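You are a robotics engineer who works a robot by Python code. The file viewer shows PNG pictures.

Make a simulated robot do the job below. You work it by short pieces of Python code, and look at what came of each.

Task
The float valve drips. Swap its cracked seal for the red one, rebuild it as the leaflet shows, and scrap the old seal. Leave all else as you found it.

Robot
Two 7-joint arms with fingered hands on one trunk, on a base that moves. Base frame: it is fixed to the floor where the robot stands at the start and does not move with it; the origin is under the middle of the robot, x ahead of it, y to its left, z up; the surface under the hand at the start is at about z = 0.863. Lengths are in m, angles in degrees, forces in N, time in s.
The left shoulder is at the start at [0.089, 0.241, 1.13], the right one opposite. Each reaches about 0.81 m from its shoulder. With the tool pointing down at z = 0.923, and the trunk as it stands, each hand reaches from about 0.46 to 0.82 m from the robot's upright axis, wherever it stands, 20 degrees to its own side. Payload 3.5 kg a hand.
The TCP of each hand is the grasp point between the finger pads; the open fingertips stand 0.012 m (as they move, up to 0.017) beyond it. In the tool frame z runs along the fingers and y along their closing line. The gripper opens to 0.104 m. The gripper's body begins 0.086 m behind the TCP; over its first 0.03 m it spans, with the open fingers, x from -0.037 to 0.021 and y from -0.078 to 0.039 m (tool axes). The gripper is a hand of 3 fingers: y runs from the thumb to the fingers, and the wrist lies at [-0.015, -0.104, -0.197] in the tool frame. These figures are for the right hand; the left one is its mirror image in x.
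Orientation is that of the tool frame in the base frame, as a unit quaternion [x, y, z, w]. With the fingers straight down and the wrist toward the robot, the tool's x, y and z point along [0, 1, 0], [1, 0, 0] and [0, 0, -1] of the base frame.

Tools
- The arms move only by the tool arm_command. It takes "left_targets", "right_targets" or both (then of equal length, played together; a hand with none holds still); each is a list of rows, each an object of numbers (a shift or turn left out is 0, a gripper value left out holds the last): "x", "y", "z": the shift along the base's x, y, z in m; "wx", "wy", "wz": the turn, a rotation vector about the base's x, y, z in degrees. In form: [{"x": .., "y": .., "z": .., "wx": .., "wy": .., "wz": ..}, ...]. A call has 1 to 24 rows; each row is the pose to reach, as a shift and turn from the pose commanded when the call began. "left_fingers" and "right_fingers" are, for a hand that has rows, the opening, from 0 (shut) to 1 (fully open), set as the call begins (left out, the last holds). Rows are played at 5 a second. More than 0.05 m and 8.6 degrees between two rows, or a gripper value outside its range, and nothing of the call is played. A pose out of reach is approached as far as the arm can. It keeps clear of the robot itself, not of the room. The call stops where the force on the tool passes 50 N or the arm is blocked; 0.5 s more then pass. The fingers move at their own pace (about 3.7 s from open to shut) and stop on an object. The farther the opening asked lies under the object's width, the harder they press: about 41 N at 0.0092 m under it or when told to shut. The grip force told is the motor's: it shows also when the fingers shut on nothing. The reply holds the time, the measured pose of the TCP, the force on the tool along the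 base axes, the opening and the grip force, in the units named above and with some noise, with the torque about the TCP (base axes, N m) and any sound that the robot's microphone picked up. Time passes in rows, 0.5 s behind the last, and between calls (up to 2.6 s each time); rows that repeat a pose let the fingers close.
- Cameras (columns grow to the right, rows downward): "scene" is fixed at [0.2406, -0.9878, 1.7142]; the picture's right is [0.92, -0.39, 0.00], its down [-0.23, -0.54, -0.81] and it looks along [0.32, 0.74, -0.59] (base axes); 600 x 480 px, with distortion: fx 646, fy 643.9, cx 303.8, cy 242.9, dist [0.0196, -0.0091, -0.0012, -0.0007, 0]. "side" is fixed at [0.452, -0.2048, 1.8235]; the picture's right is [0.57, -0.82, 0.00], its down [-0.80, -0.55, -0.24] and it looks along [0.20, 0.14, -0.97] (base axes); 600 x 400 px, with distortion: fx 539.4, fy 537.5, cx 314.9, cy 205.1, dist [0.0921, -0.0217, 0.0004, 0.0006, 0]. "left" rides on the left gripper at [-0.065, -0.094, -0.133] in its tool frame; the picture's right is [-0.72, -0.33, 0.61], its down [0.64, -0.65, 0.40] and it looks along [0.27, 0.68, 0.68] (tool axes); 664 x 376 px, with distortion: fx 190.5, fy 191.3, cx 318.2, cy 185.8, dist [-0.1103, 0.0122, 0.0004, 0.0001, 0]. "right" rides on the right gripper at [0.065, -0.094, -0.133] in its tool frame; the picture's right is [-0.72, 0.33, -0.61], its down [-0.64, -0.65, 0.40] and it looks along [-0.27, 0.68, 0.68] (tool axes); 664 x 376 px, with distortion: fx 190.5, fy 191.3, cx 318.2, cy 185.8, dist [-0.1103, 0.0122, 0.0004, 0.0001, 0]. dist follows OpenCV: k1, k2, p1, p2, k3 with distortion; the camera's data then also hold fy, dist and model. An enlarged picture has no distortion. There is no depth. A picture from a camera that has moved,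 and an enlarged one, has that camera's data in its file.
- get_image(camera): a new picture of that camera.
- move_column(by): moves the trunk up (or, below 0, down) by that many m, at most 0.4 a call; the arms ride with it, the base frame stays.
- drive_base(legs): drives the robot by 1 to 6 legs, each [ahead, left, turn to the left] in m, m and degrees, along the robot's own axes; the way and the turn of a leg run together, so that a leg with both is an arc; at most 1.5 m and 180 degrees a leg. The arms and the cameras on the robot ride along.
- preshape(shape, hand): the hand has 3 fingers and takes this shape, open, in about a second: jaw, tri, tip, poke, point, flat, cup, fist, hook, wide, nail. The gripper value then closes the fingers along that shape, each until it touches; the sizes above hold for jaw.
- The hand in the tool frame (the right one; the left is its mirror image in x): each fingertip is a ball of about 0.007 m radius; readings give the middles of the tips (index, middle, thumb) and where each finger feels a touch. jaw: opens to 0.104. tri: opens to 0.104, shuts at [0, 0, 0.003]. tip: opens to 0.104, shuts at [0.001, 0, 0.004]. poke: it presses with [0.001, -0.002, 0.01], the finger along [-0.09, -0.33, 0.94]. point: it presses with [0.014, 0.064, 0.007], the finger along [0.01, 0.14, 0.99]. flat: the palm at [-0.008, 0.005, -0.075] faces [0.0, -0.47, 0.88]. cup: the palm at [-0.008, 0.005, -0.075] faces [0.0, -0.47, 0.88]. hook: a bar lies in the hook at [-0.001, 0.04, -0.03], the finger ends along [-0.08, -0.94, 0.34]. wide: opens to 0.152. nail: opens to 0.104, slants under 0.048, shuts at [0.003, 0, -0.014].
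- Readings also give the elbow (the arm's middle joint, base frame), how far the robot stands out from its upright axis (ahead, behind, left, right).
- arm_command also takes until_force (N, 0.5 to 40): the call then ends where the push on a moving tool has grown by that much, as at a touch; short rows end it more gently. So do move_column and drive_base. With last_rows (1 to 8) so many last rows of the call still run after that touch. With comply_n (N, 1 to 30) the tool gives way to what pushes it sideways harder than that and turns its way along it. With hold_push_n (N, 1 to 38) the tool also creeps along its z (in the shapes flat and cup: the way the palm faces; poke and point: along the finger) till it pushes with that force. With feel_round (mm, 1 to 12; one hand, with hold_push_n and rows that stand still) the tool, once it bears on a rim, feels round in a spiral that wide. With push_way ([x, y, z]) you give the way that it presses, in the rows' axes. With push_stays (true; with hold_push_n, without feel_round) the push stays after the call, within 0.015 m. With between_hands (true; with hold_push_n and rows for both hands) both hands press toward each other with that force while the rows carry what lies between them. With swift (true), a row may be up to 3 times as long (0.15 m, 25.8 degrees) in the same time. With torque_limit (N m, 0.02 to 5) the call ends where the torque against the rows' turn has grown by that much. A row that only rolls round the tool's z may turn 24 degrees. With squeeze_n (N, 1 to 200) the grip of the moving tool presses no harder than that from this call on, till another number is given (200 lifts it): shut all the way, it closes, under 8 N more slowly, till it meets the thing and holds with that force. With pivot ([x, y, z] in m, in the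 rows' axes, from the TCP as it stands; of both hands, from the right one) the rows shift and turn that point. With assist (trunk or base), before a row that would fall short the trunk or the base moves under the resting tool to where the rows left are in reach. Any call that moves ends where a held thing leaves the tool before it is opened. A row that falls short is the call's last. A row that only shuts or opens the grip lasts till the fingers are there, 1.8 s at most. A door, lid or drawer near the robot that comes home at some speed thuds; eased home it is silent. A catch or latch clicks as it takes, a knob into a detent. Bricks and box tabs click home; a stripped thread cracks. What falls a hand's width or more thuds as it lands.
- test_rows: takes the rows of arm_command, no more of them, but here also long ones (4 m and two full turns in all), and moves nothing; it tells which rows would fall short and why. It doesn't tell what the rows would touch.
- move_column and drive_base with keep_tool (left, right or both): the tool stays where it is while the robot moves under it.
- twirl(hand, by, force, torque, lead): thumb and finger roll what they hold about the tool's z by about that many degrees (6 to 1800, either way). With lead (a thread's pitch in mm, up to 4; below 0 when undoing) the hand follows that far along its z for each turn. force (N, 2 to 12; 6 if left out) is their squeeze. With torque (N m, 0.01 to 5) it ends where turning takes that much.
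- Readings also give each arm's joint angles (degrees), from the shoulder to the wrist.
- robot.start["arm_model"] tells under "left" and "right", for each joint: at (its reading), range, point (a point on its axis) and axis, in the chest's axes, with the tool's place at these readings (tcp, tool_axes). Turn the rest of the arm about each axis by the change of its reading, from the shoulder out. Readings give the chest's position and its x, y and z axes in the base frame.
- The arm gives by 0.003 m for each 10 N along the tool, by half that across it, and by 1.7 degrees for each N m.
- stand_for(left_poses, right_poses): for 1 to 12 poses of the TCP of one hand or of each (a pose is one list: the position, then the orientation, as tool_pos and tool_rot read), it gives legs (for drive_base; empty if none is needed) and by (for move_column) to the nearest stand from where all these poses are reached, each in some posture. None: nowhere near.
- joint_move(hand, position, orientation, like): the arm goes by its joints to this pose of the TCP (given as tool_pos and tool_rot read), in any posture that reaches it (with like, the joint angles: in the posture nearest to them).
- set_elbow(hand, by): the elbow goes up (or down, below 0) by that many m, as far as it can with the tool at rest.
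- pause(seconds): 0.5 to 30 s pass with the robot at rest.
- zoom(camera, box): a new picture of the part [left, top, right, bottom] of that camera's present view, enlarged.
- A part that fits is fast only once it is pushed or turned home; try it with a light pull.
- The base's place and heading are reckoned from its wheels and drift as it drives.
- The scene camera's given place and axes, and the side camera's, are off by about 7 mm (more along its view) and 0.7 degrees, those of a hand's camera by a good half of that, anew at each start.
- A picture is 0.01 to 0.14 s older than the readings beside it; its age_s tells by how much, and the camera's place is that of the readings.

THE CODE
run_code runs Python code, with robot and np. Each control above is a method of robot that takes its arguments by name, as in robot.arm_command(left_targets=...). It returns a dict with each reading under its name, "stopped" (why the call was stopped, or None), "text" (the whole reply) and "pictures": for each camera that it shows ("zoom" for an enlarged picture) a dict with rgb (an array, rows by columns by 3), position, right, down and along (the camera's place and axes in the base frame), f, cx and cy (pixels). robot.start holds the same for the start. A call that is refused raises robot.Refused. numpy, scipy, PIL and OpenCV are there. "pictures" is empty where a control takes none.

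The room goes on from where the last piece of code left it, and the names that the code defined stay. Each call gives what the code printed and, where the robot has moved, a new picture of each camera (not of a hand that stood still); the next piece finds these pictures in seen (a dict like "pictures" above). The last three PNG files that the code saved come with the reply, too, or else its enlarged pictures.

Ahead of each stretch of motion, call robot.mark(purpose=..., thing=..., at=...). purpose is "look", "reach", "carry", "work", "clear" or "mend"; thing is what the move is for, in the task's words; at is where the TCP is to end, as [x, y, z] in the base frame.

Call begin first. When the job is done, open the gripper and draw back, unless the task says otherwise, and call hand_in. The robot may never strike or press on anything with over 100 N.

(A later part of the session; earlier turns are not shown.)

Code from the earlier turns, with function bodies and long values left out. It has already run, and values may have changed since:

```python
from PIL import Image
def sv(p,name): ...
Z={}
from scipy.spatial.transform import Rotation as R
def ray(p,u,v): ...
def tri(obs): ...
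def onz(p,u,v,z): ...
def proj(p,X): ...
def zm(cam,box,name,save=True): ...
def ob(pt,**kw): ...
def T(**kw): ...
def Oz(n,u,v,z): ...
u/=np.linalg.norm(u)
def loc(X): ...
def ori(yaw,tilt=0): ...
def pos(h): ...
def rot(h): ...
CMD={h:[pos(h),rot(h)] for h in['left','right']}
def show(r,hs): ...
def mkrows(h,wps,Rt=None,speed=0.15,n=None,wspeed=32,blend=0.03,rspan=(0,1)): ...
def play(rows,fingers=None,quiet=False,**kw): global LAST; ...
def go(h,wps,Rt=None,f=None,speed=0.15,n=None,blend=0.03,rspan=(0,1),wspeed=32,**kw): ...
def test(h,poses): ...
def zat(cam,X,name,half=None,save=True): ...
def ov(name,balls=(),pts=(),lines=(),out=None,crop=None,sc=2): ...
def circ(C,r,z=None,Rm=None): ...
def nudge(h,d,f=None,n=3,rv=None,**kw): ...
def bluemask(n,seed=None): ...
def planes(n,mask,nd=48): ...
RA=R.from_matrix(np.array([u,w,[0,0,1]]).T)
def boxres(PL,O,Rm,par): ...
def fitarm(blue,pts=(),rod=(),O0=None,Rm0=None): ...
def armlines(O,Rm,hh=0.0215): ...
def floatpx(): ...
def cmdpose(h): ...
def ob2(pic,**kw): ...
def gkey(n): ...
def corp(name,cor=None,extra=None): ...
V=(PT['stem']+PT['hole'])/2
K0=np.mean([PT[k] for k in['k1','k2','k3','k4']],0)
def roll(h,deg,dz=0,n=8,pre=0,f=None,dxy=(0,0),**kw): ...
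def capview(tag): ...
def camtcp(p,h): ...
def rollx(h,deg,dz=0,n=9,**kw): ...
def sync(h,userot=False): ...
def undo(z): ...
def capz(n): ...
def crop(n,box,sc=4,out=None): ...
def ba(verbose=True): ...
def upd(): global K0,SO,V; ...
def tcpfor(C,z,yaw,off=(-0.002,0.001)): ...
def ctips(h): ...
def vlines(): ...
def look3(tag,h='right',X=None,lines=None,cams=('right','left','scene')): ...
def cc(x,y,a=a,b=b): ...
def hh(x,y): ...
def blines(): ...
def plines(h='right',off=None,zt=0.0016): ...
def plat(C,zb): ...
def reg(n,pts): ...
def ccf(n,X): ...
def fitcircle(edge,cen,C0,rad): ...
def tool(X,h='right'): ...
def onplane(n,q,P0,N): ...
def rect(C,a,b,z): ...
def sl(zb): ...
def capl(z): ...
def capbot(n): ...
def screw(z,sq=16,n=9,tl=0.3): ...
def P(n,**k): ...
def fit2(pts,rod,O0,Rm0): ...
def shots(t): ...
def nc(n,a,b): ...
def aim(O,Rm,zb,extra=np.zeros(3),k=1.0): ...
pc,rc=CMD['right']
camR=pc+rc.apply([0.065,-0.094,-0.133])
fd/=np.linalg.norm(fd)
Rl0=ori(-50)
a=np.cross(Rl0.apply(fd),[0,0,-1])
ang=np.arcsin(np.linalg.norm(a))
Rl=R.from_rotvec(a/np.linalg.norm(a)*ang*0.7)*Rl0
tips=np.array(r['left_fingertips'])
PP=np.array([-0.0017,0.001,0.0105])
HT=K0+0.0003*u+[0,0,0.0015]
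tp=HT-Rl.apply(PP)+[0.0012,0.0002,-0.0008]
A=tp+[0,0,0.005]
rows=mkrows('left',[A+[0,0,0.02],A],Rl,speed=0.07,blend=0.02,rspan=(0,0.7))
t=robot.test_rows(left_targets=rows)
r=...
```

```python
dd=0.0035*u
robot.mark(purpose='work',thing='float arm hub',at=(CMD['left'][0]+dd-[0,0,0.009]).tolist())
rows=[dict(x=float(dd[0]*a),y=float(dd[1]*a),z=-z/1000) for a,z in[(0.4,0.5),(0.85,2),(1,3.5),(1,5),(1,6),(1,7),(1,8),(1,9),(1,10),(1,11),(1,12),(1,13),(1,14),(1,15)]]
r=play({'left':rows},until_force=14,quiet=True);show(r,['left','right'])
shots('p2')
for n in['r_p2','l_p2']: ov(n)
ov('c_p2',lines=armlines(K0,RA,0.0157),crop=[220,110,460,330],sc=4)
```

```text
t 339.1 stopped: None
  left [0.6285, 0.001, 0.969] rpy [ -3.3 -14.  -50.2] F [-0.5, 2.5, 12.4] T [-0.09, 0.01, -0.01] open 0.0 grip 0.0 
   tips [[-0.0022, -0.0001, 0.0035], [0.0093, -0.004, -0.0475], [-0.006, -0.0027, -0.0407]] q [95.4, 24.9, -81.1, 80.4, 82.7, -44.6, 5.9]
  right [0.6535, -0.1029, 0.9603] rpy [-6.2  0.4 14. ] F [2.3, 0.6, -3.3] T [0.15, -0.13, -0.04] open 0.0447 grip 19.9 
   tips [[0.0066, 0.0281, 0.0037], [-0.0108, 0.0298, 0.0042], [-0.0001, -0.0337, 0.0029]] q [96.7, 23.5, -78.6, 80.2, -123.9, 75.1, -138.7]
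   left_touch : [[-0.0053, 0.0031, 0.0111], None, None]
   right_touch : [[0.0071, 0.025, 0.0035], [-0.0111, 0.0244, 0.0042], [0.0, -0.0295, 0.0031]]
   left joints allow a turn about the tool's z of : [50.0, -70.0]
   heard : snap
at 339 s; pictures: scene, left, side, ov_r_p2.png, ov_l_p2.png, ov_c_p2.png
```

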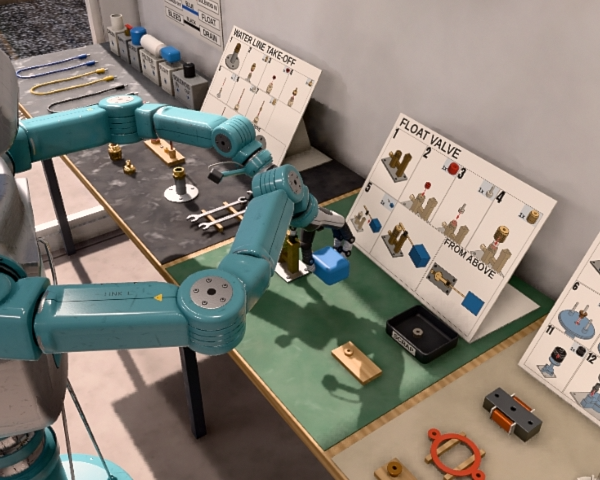

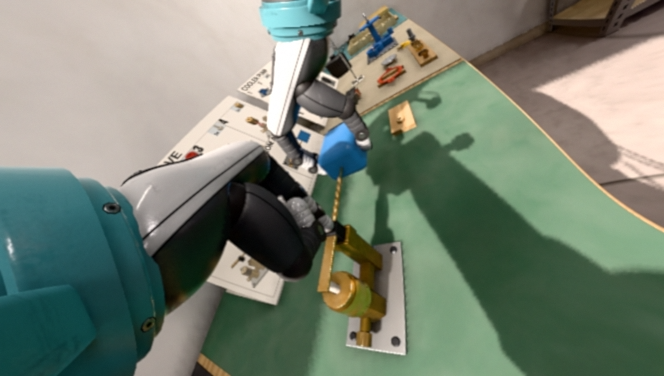

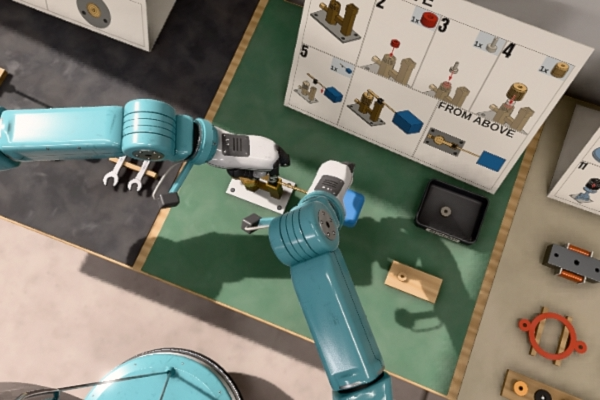

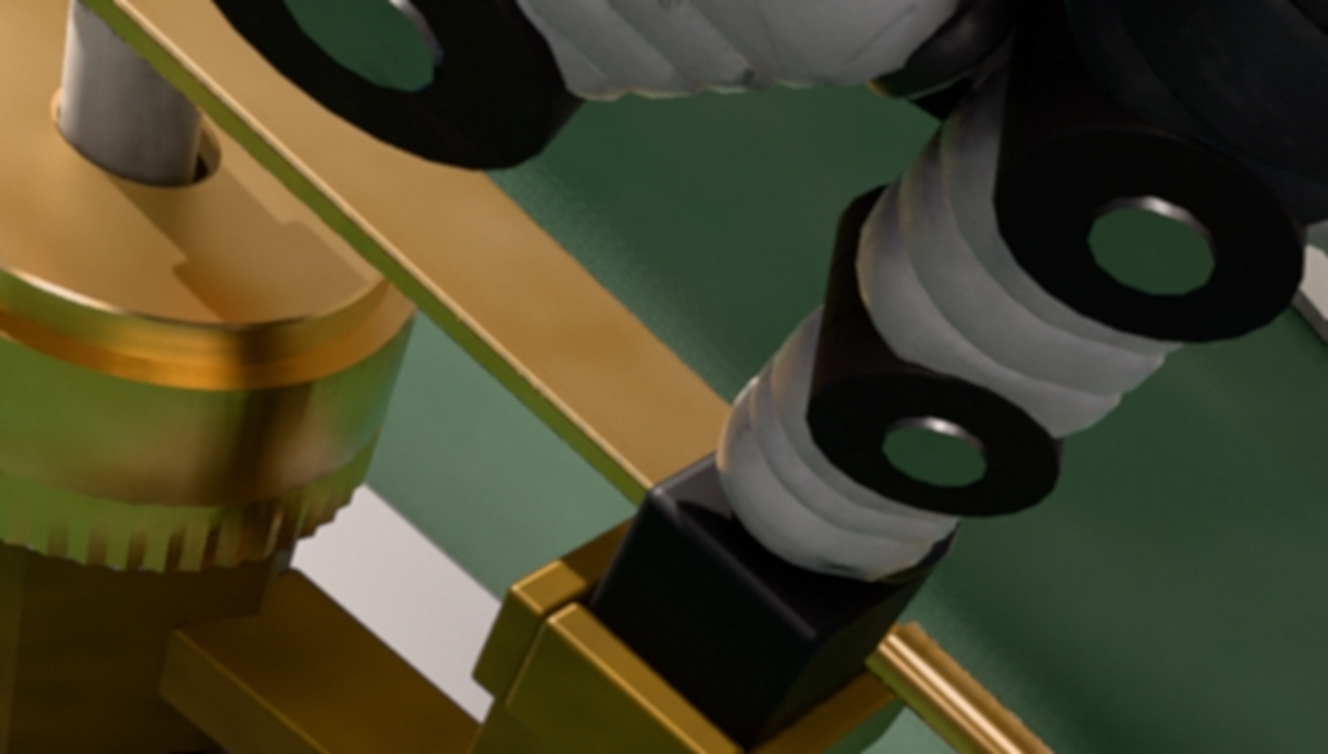

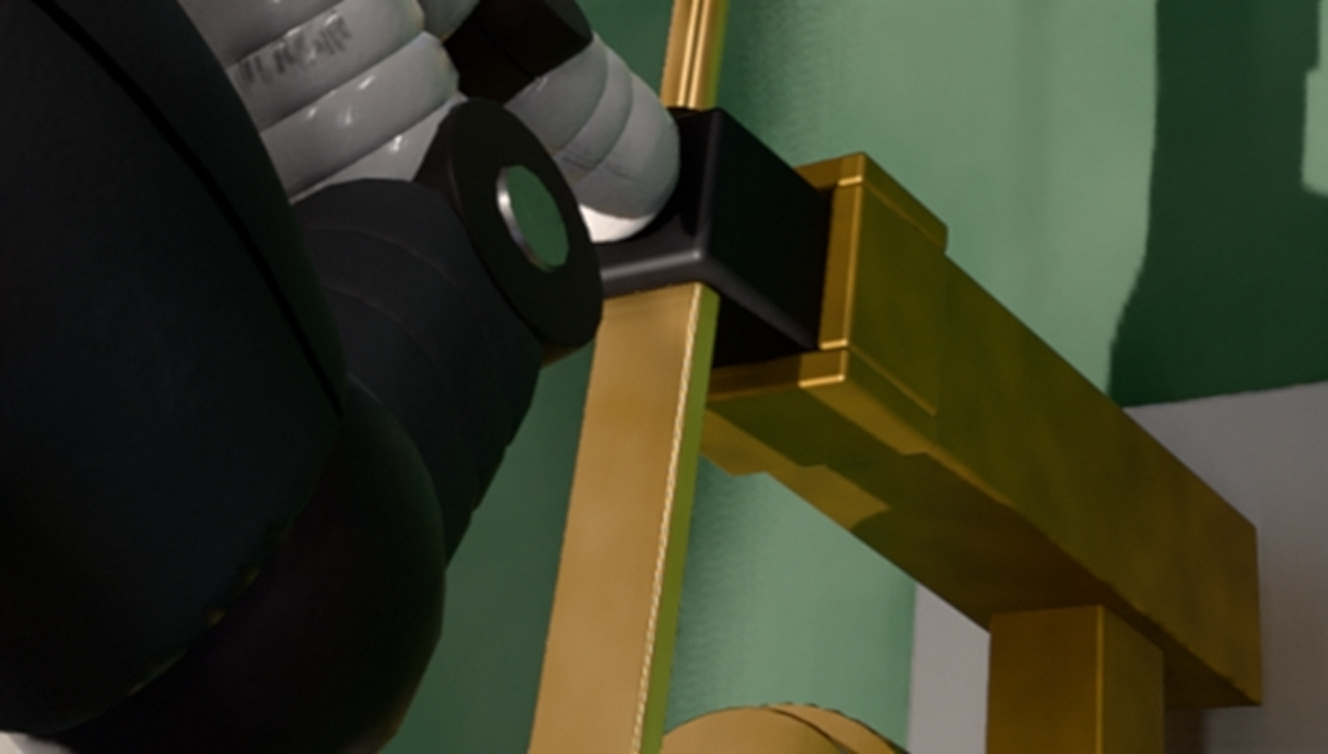

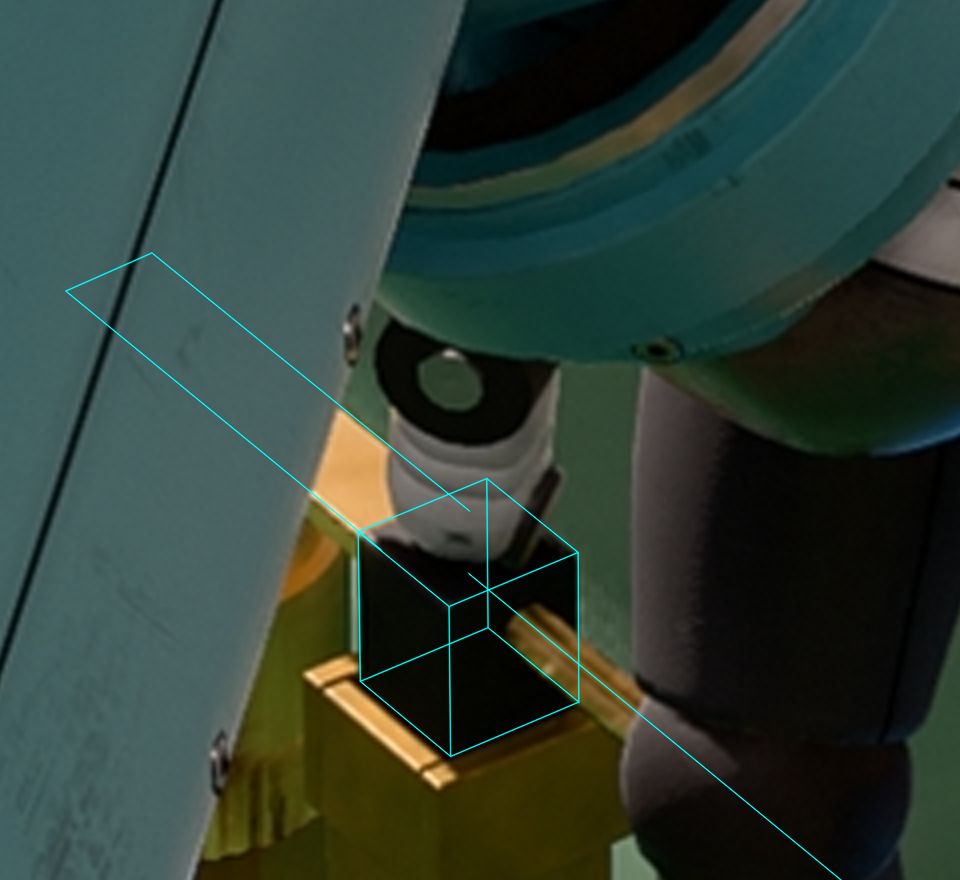

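```python
c=CMD['left'][0];LE=np.array([0.53,0.22,1.04])
robot.mark(purpose='clear',thing='float arm hub',at=LE.tolist())
rl=mkrows('left',[c+[0,0,0.055],LE],ori(-30),speed=0.11,blend=0.035,rspan=(0.35,1))
rl=rl+[rl[-1]]*0
rr=[dict(z=-0.0003)]*len(rl)
t=robot.test_rows(left_targets=rl,right_targets=rr);print(t['text'])
if t['text'].startswith('every row'):
    r=play({'left':rl,'right':rr})
    shots('p3')
    ov('r_p3');ov('s_p3',lines=armlines(K0,RA,0.0157))
    ov('c_p3',lines=armlines(K0,RA,0.0157),crop=[220,110,460,330],sc=4)
```

```text
every row is in reach
left fingertips at the last pose, as now bent (base frame): [[0.529, 0.218, 1.037], [0.531, 0.23, 1.087], [0.524, 0.216, 1.081]]
right fingertips at the last pose, as now bent (base frame): [[0.68, -0.091, 0.954], [0.685, -0.108, 0.956], [0.621, -0.113, 0.957]]
t 343.0 stopped: None
  left [0.5299, 0.2202, 1.0395] rpy [  0.1   0.2 -30.7] F [0.1, 0.2, -0.3] T [0.03, -0.01, -0.04] open 0.0 grip 0.1 
   tips [[-0.0022, -0.0001, 0.0035], [0.0093, -0.004, -0.0475], [-0.006, -0.0027, -0.0407]] q [110.2, 59.0, -81.1, 110.6, 86.4, -69.9, 23.3]
  right [0.6539, -0.1029, 0.9605] rpy [-6.   0.7 14.1] F [1.3, 1.0, -0.5] T [0.1, -0.06, 0.07] open 0.0442 grip 19.8 
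   tips [[0.0063, 0.0295, 0.0039], [-0.0121, 0.0294, 0.0036], [-0.0001, -0.0337, 0.0029]] q [96.9, 23.5, -78.5, 80.3, -123.7, 75.3, -138.8]
   right_touch : [[0.0062, 0.0244, 0.0041], [-0.0106, 0.0255, 0.0044], [0.0, -0.0283, 0.0031]]
   left joints allow a turn about the tool's z of : [140.0, -170.0]
   right joints allow a turn about the tool's z of : [90.0, -20.0]
at 343 s; pictures: scene, left, side, ov_r_p3.png, ov_s_p3.png, ov_c_p3.png
```

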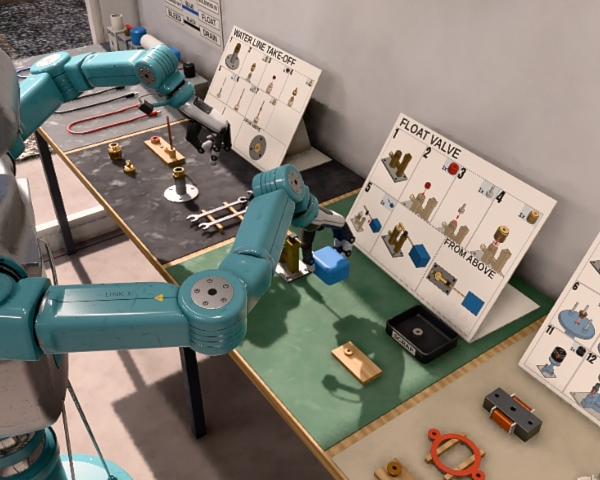

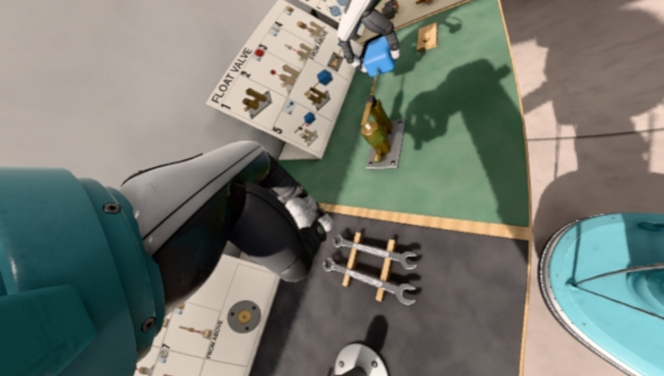

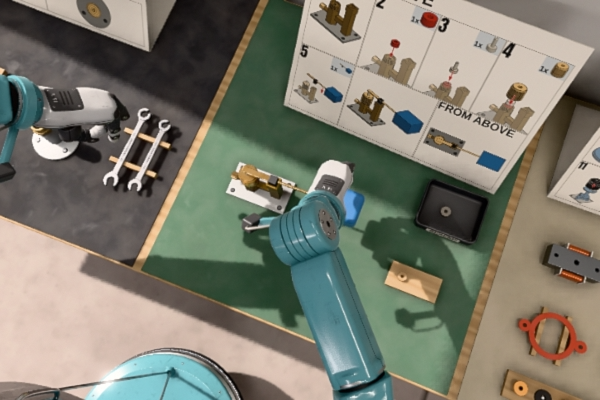

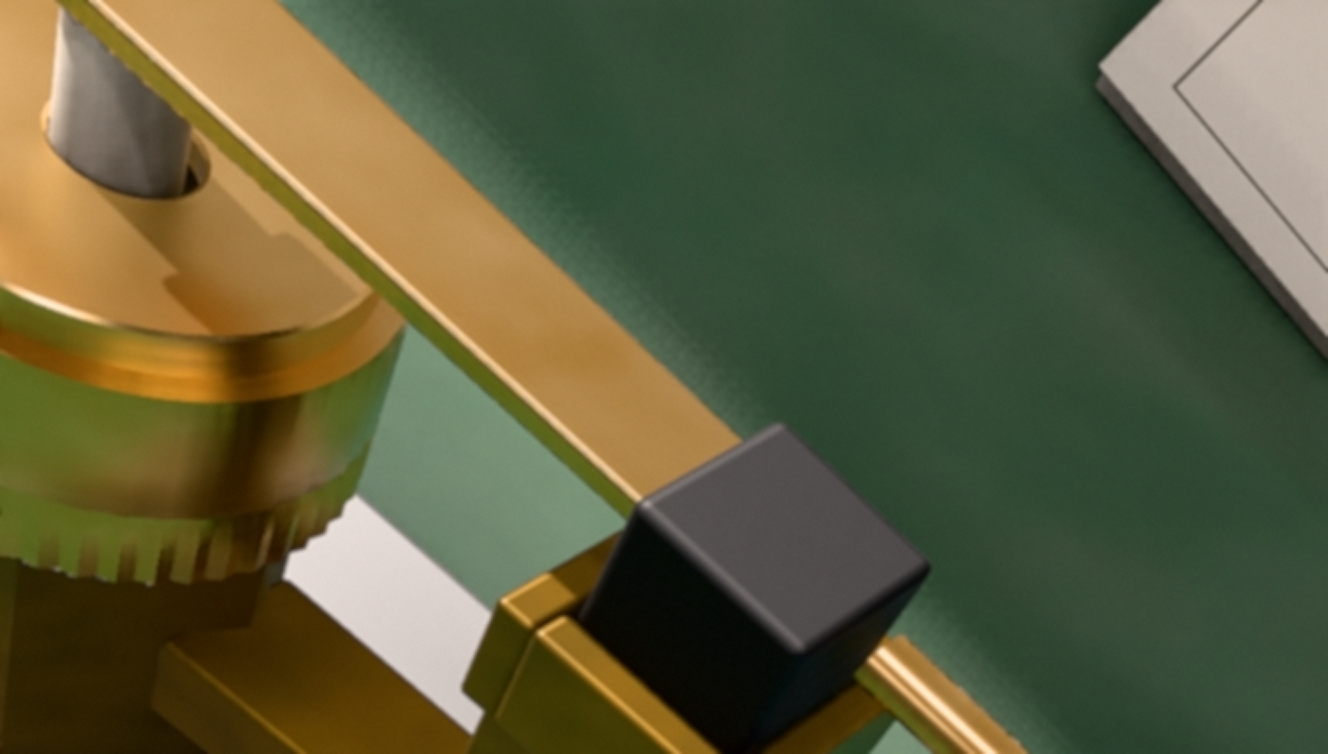

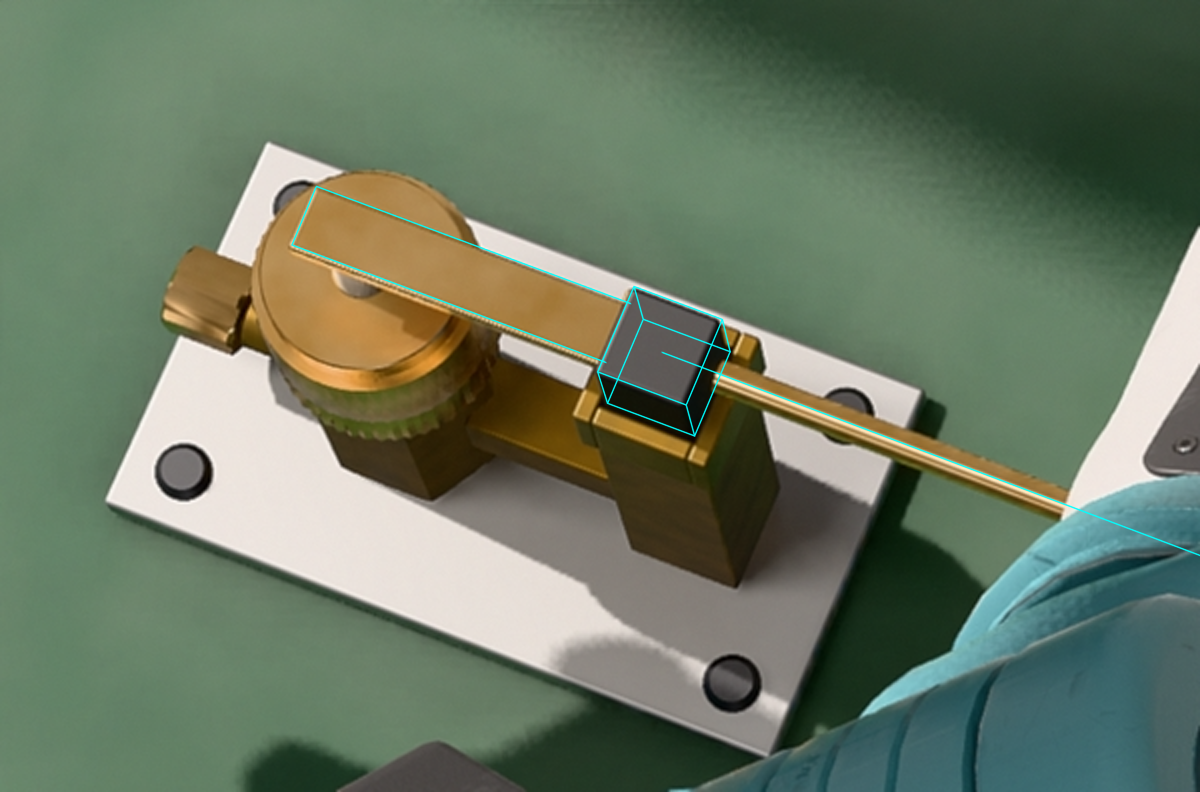

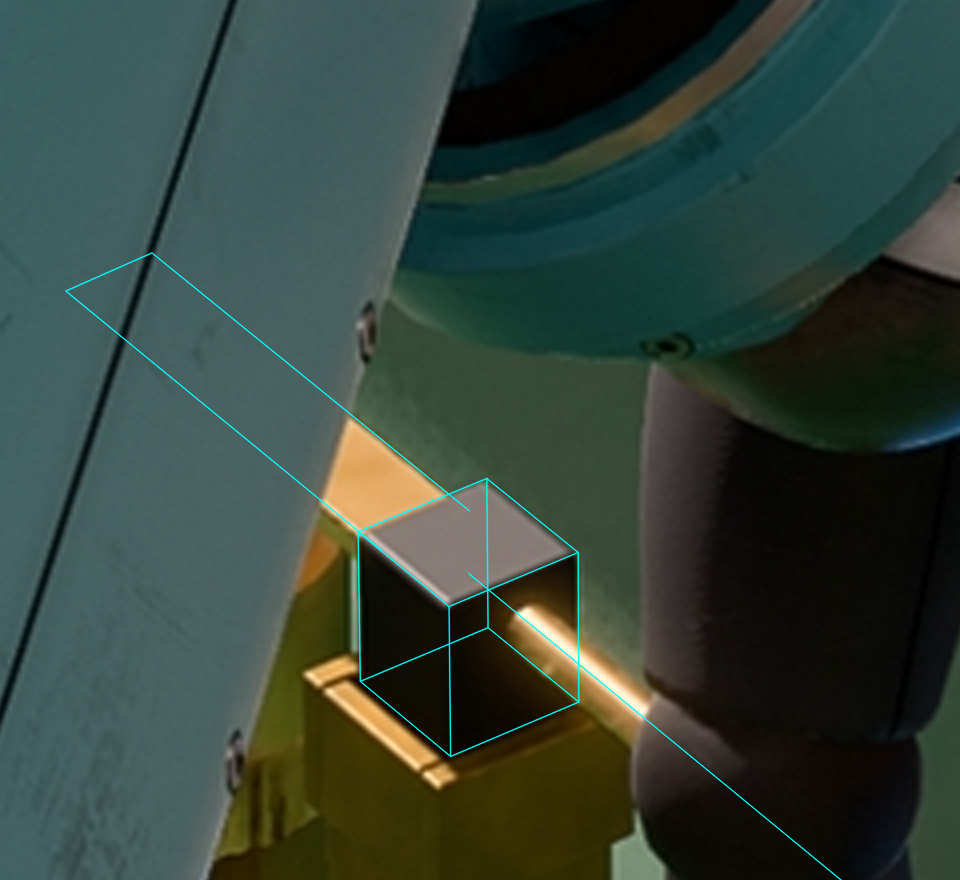

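```python
c=CMD['right'][0]
robot.mark(purpose='work',thing='float arm',at=(c+[0,0,0.0013]).tolist())
r=play({'right':[dict(z=0.0006),dict(z=0.0013),dict(z=0.0013),dict(z=0.0013)]})
shots('p4')
ov('c_p4',lines=armlines(K0,RA,0.0157),crop=[220,110,460,330],sc=4)
```

```text
t 343.9 stopped: None
  right [0.6538, -0.1031, 0.9606] rpy [-6.3  0.8 14.4] F [0.6, 2.4, -2.5] T [0.1, -0.04, 0.09] open 0.0442 grip 20.3 
   tips [[0.0063, 0.0295, 0.0039], [-0.0121, 0.0294, 0.0036], [-0.0001, -0.0337, 0.0029]] q [97.0, 23.5, -78.6, 80.1, -123.5, 75.4, -139.2]
   left_mean force : [0.05, -0.29, 0.08]
   right_mean force : [1.63, 2.64, -2.45]
   right_touch : [[0.006, 0.0247, 0.0036], [-0.0105, 0.0245, 0.0037], [-0.0002, -0.0292, 0.0029]]
   right joints allow a turn about the tool's z of : [90.0, -20.0]
at 344 s; pictures: scene, side, ov_c_p4.png
```

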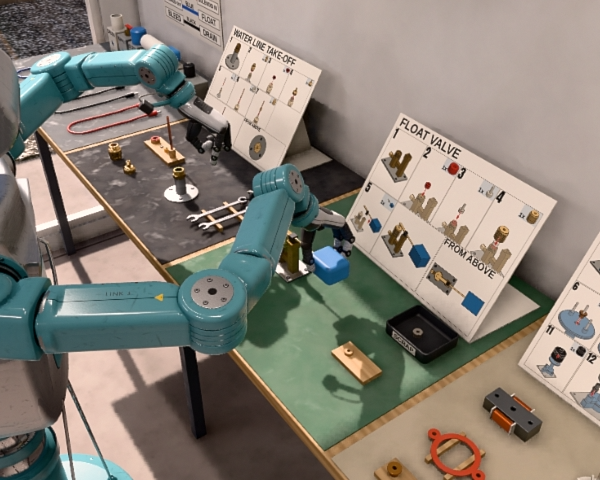

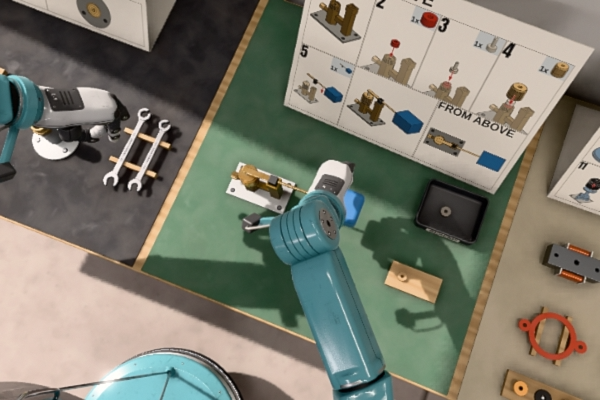

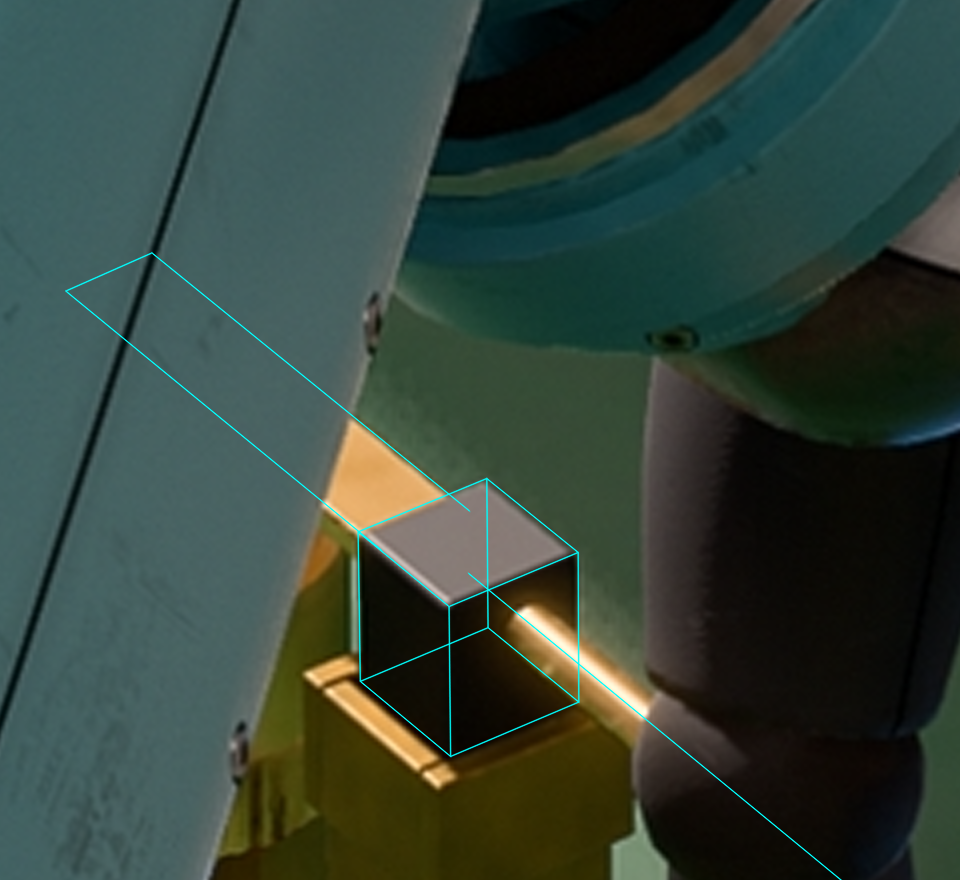

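```python
RE=np.array([0.50,-0.30,1.04])
robot.mark(purpose='clear',thing='float arm',at=RE.tolist())
r=play({'right':[{}]},{'right':0.08})
if r['right_opening']>0.068 and not r.get('right_touch'):
    c=CMD['right'][0]
    rr=mkrows('right',[c+[0,0,0.08],RE],ori(0),speed=0.12,blend=0.03,rspan=(0.3,1))
    t=robot.test_rows(right_targets=rr);print(t['text'])
    if t['text'].startswith('every row'): r=play({'right':rr})
a=zm('side',[218,150,318,217],'s_v9',False);b=zm('side',[300,172,390,232],'s_f9',False);c=zm('scene',[285,225,365,290],'c_f9',False)
def pair(n0,n1):
    A,B=Z[n0]['rgb'],Z[n1]['rgb'];h=min(len(A),len(B));return np.hstack([A[:h],B[:h]])
rows=[pair('s_valve','s_v9'),pair('s_float','s_f9'),pair('c_float','c_f9')];W=min(x.shape[1] for x in rows)
Image.fromarray(np.vstack([x[:,:W] for x in rows]).astype('uint8')).save('cmp.png')
zm('side',[370,165,520,310],'s_tray9',True)
S0=robot.start['pictures'];N={k:robot.get_image(camera=k)['pictures'][k]['rgb'] for k in['scene','side']}
Image.fromarray(np.vstack([np.hstack([S0[k]['rgb'],N[k]]) for k in N]).astype('uint8')).save('all.png')
```

```text
t 345.3 stopped: None
  right [0.6534, -0.1043, 0.9615] rpy [-6.3  0.8 14.4] F [0.9, -0.8, 0.0] T [-0.01, 0.0, 0.0] open 0.0828 grip 0.1 
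   tips [[0.0067, 0.0462, 0.0032], [-0.0115, 0.0469, 0.004], [0.0007, -0.0495, 0.0031]] q [97.1, 23.6, -78.5, 80.2, -123.4, 75.5, -139.3]
   left_mean force : [-0.19, -0.24, -0.06]
   right_mean force : [0.52, 1.09, -0.81]
   right joints allow a turn about the tool's z of : [90.0, -20.0]
every row is in reach
right fingertips at the last pose, as now bent (base frame): [[0.546, -0.293, 1.036], [0.547, -0.31, 1.037], [0.451, -0.298, 1.038]]
t 349.4 stopped: None
  right [0.4992, -0.299, 1.0404] rpy [-0.5  0.   0.2] F [-0.4, -0.4, 1.6] T [-0.01, 0.01, -0.02] open 0.0828 grip 0.0 
   tips [[0.0059, 0.0469, 0.0044], [-0.0115, 0.0469, 0.004], [0.0007, -0.0495, 0.0031]] q [99.8, 68.4, -66.6, 122.0, -108.1, 86.8, -129.2]
   right joints allow a turn about the tool's z of : [320.0, -30.0]
at 349 s; pictures: scene, right, side, cmp.png, s_tray9.png, all.png
```

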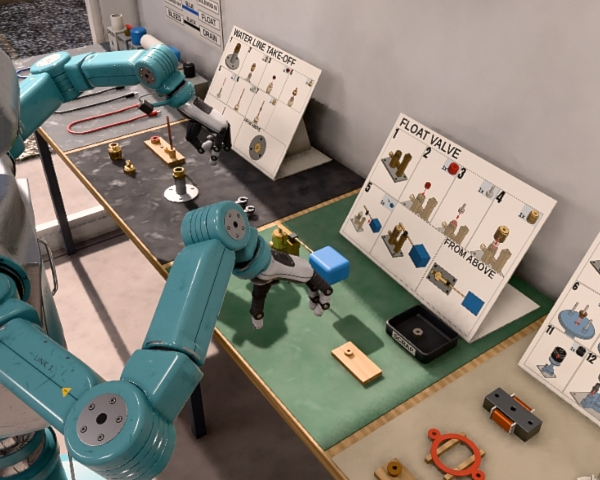

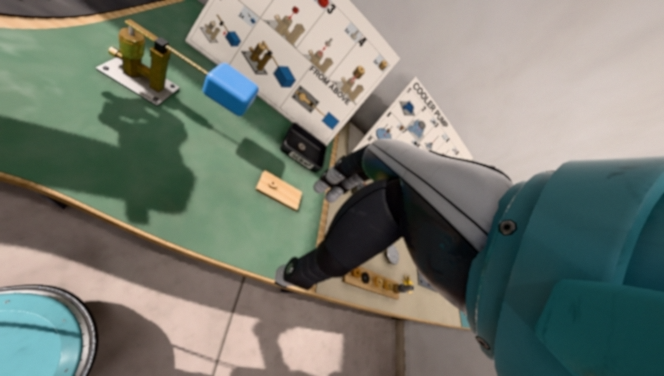

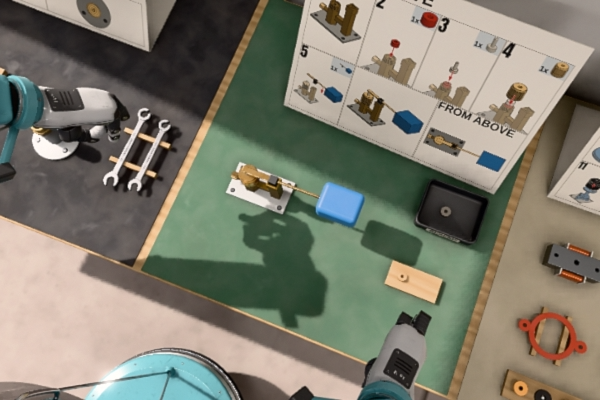

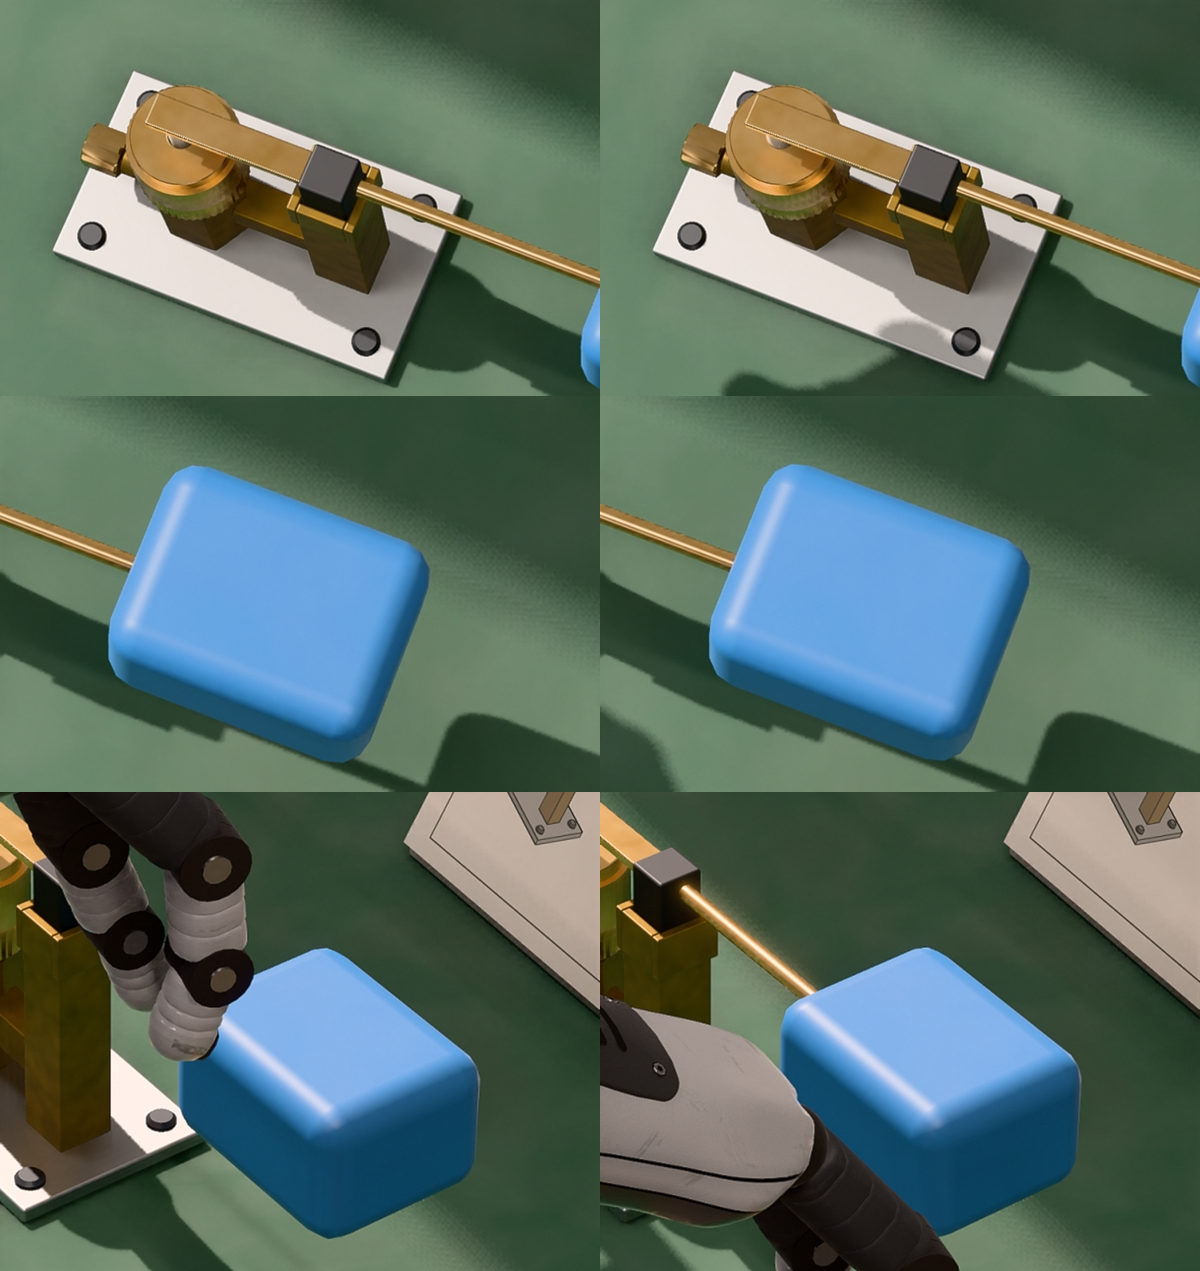

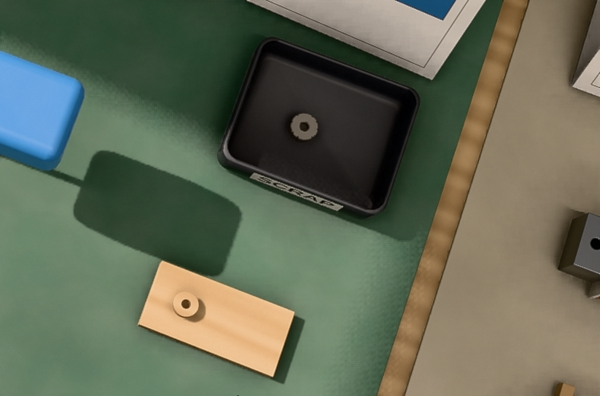

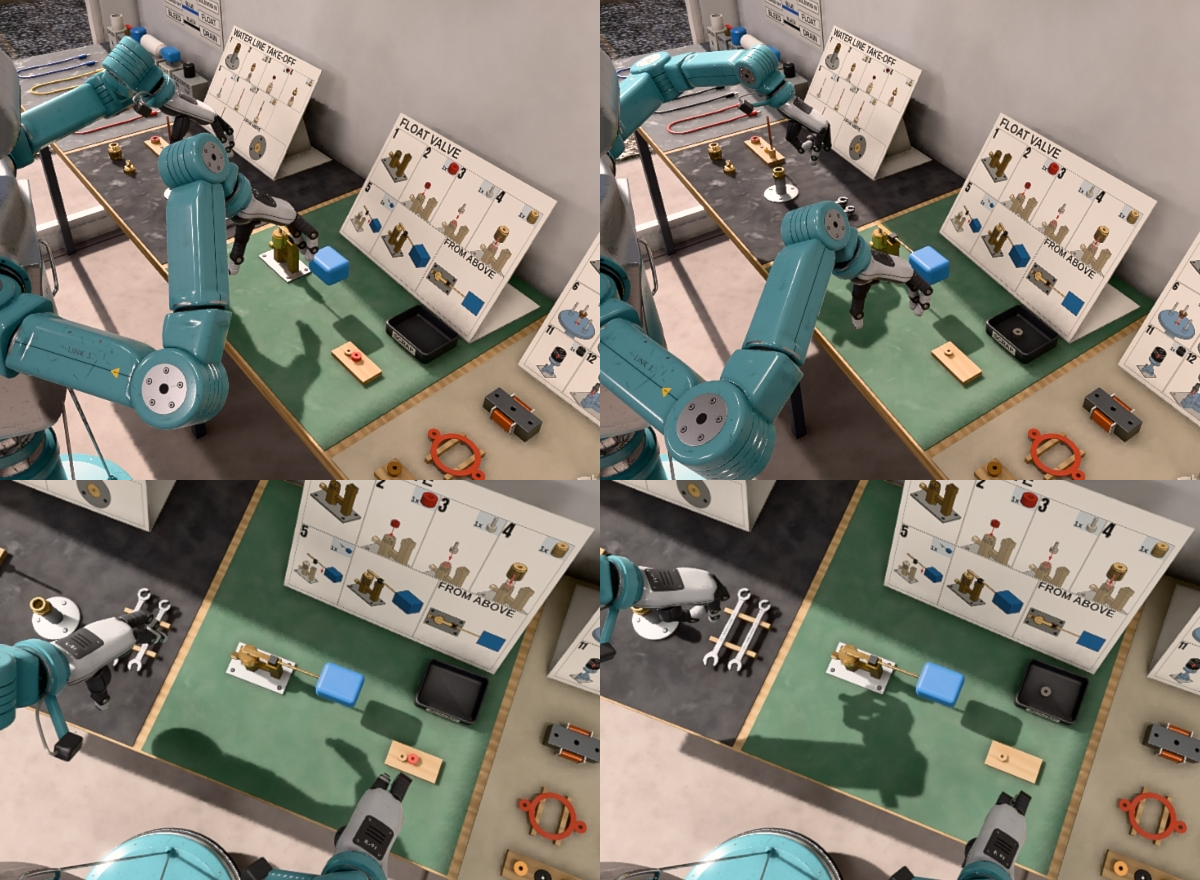

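```python
robot.mark(purpose='clear',thing='float valve',at=LE.tolist())
r=robot.preshape(shape='jaw',hand='left');LAST=r;show(r,['left','right'])
zat('right',V+[0,-0.03,-0.015],'r_end',70,True)
```

```text
t 350.3 stopped: None
  left [0.5298, 0.2198, 1.0395] rpy [  0.1   0.2 -30.9] F [-0.5, 0.3, 0.1] T [0.0, 0.0, 0.01] open 0.0945 grip 0.1 
   tips [[-0.0044, 0.0559, 0.0043], [0.0106, 0.0521, 0.0045], [-0.0006, -0.0573, 0.0015]] q [110.2, 59.0, -81.1, 110.6, 86.4, -69.9, 23.3]
  right [0.4993, -0.2991, 1.0404] rpy [-0.6  0.1  0.2] F [-0.3, 0.5, 0.2] T [0.01, 0.01, -0.01] open 0.0828 grip 0.1 
   tips [[0.0059, 0.0469, 0.0044], [-0.0115, 0.0469, 0.004], [0.0007, -0.0495, 0.0031]] q [99.8, 68.4, -66.6, 121.9, -108.1, 86.8, -129.2]
at 350 s; pictures: scene, left, side, r_end.png
```

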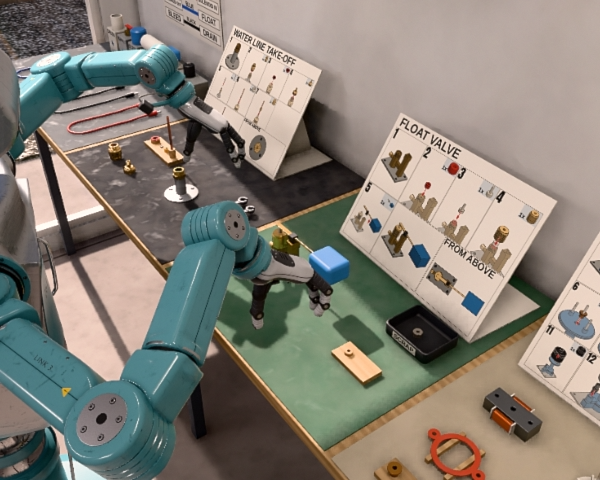

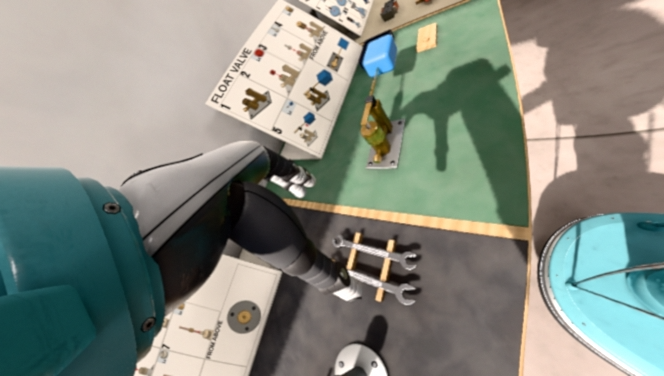

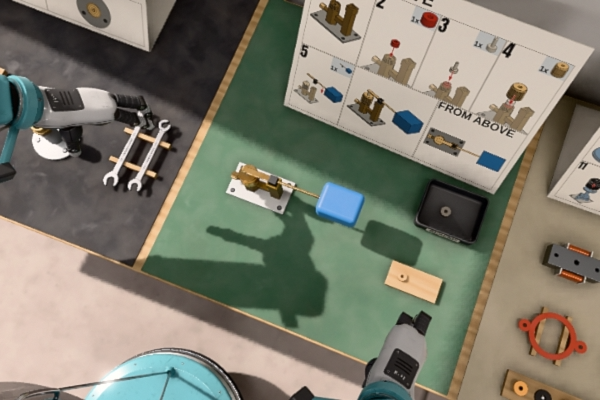

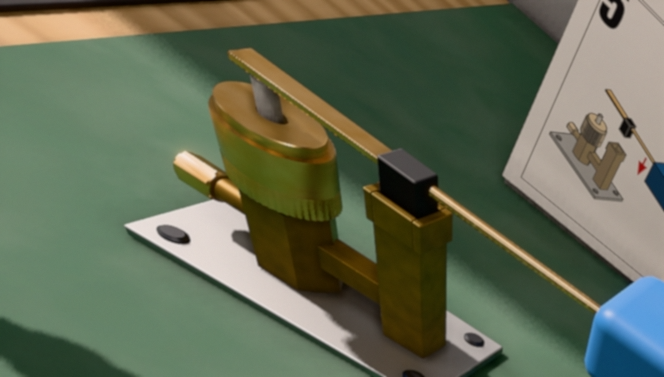

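Request:
hand_in()

```text
Handed in.
```

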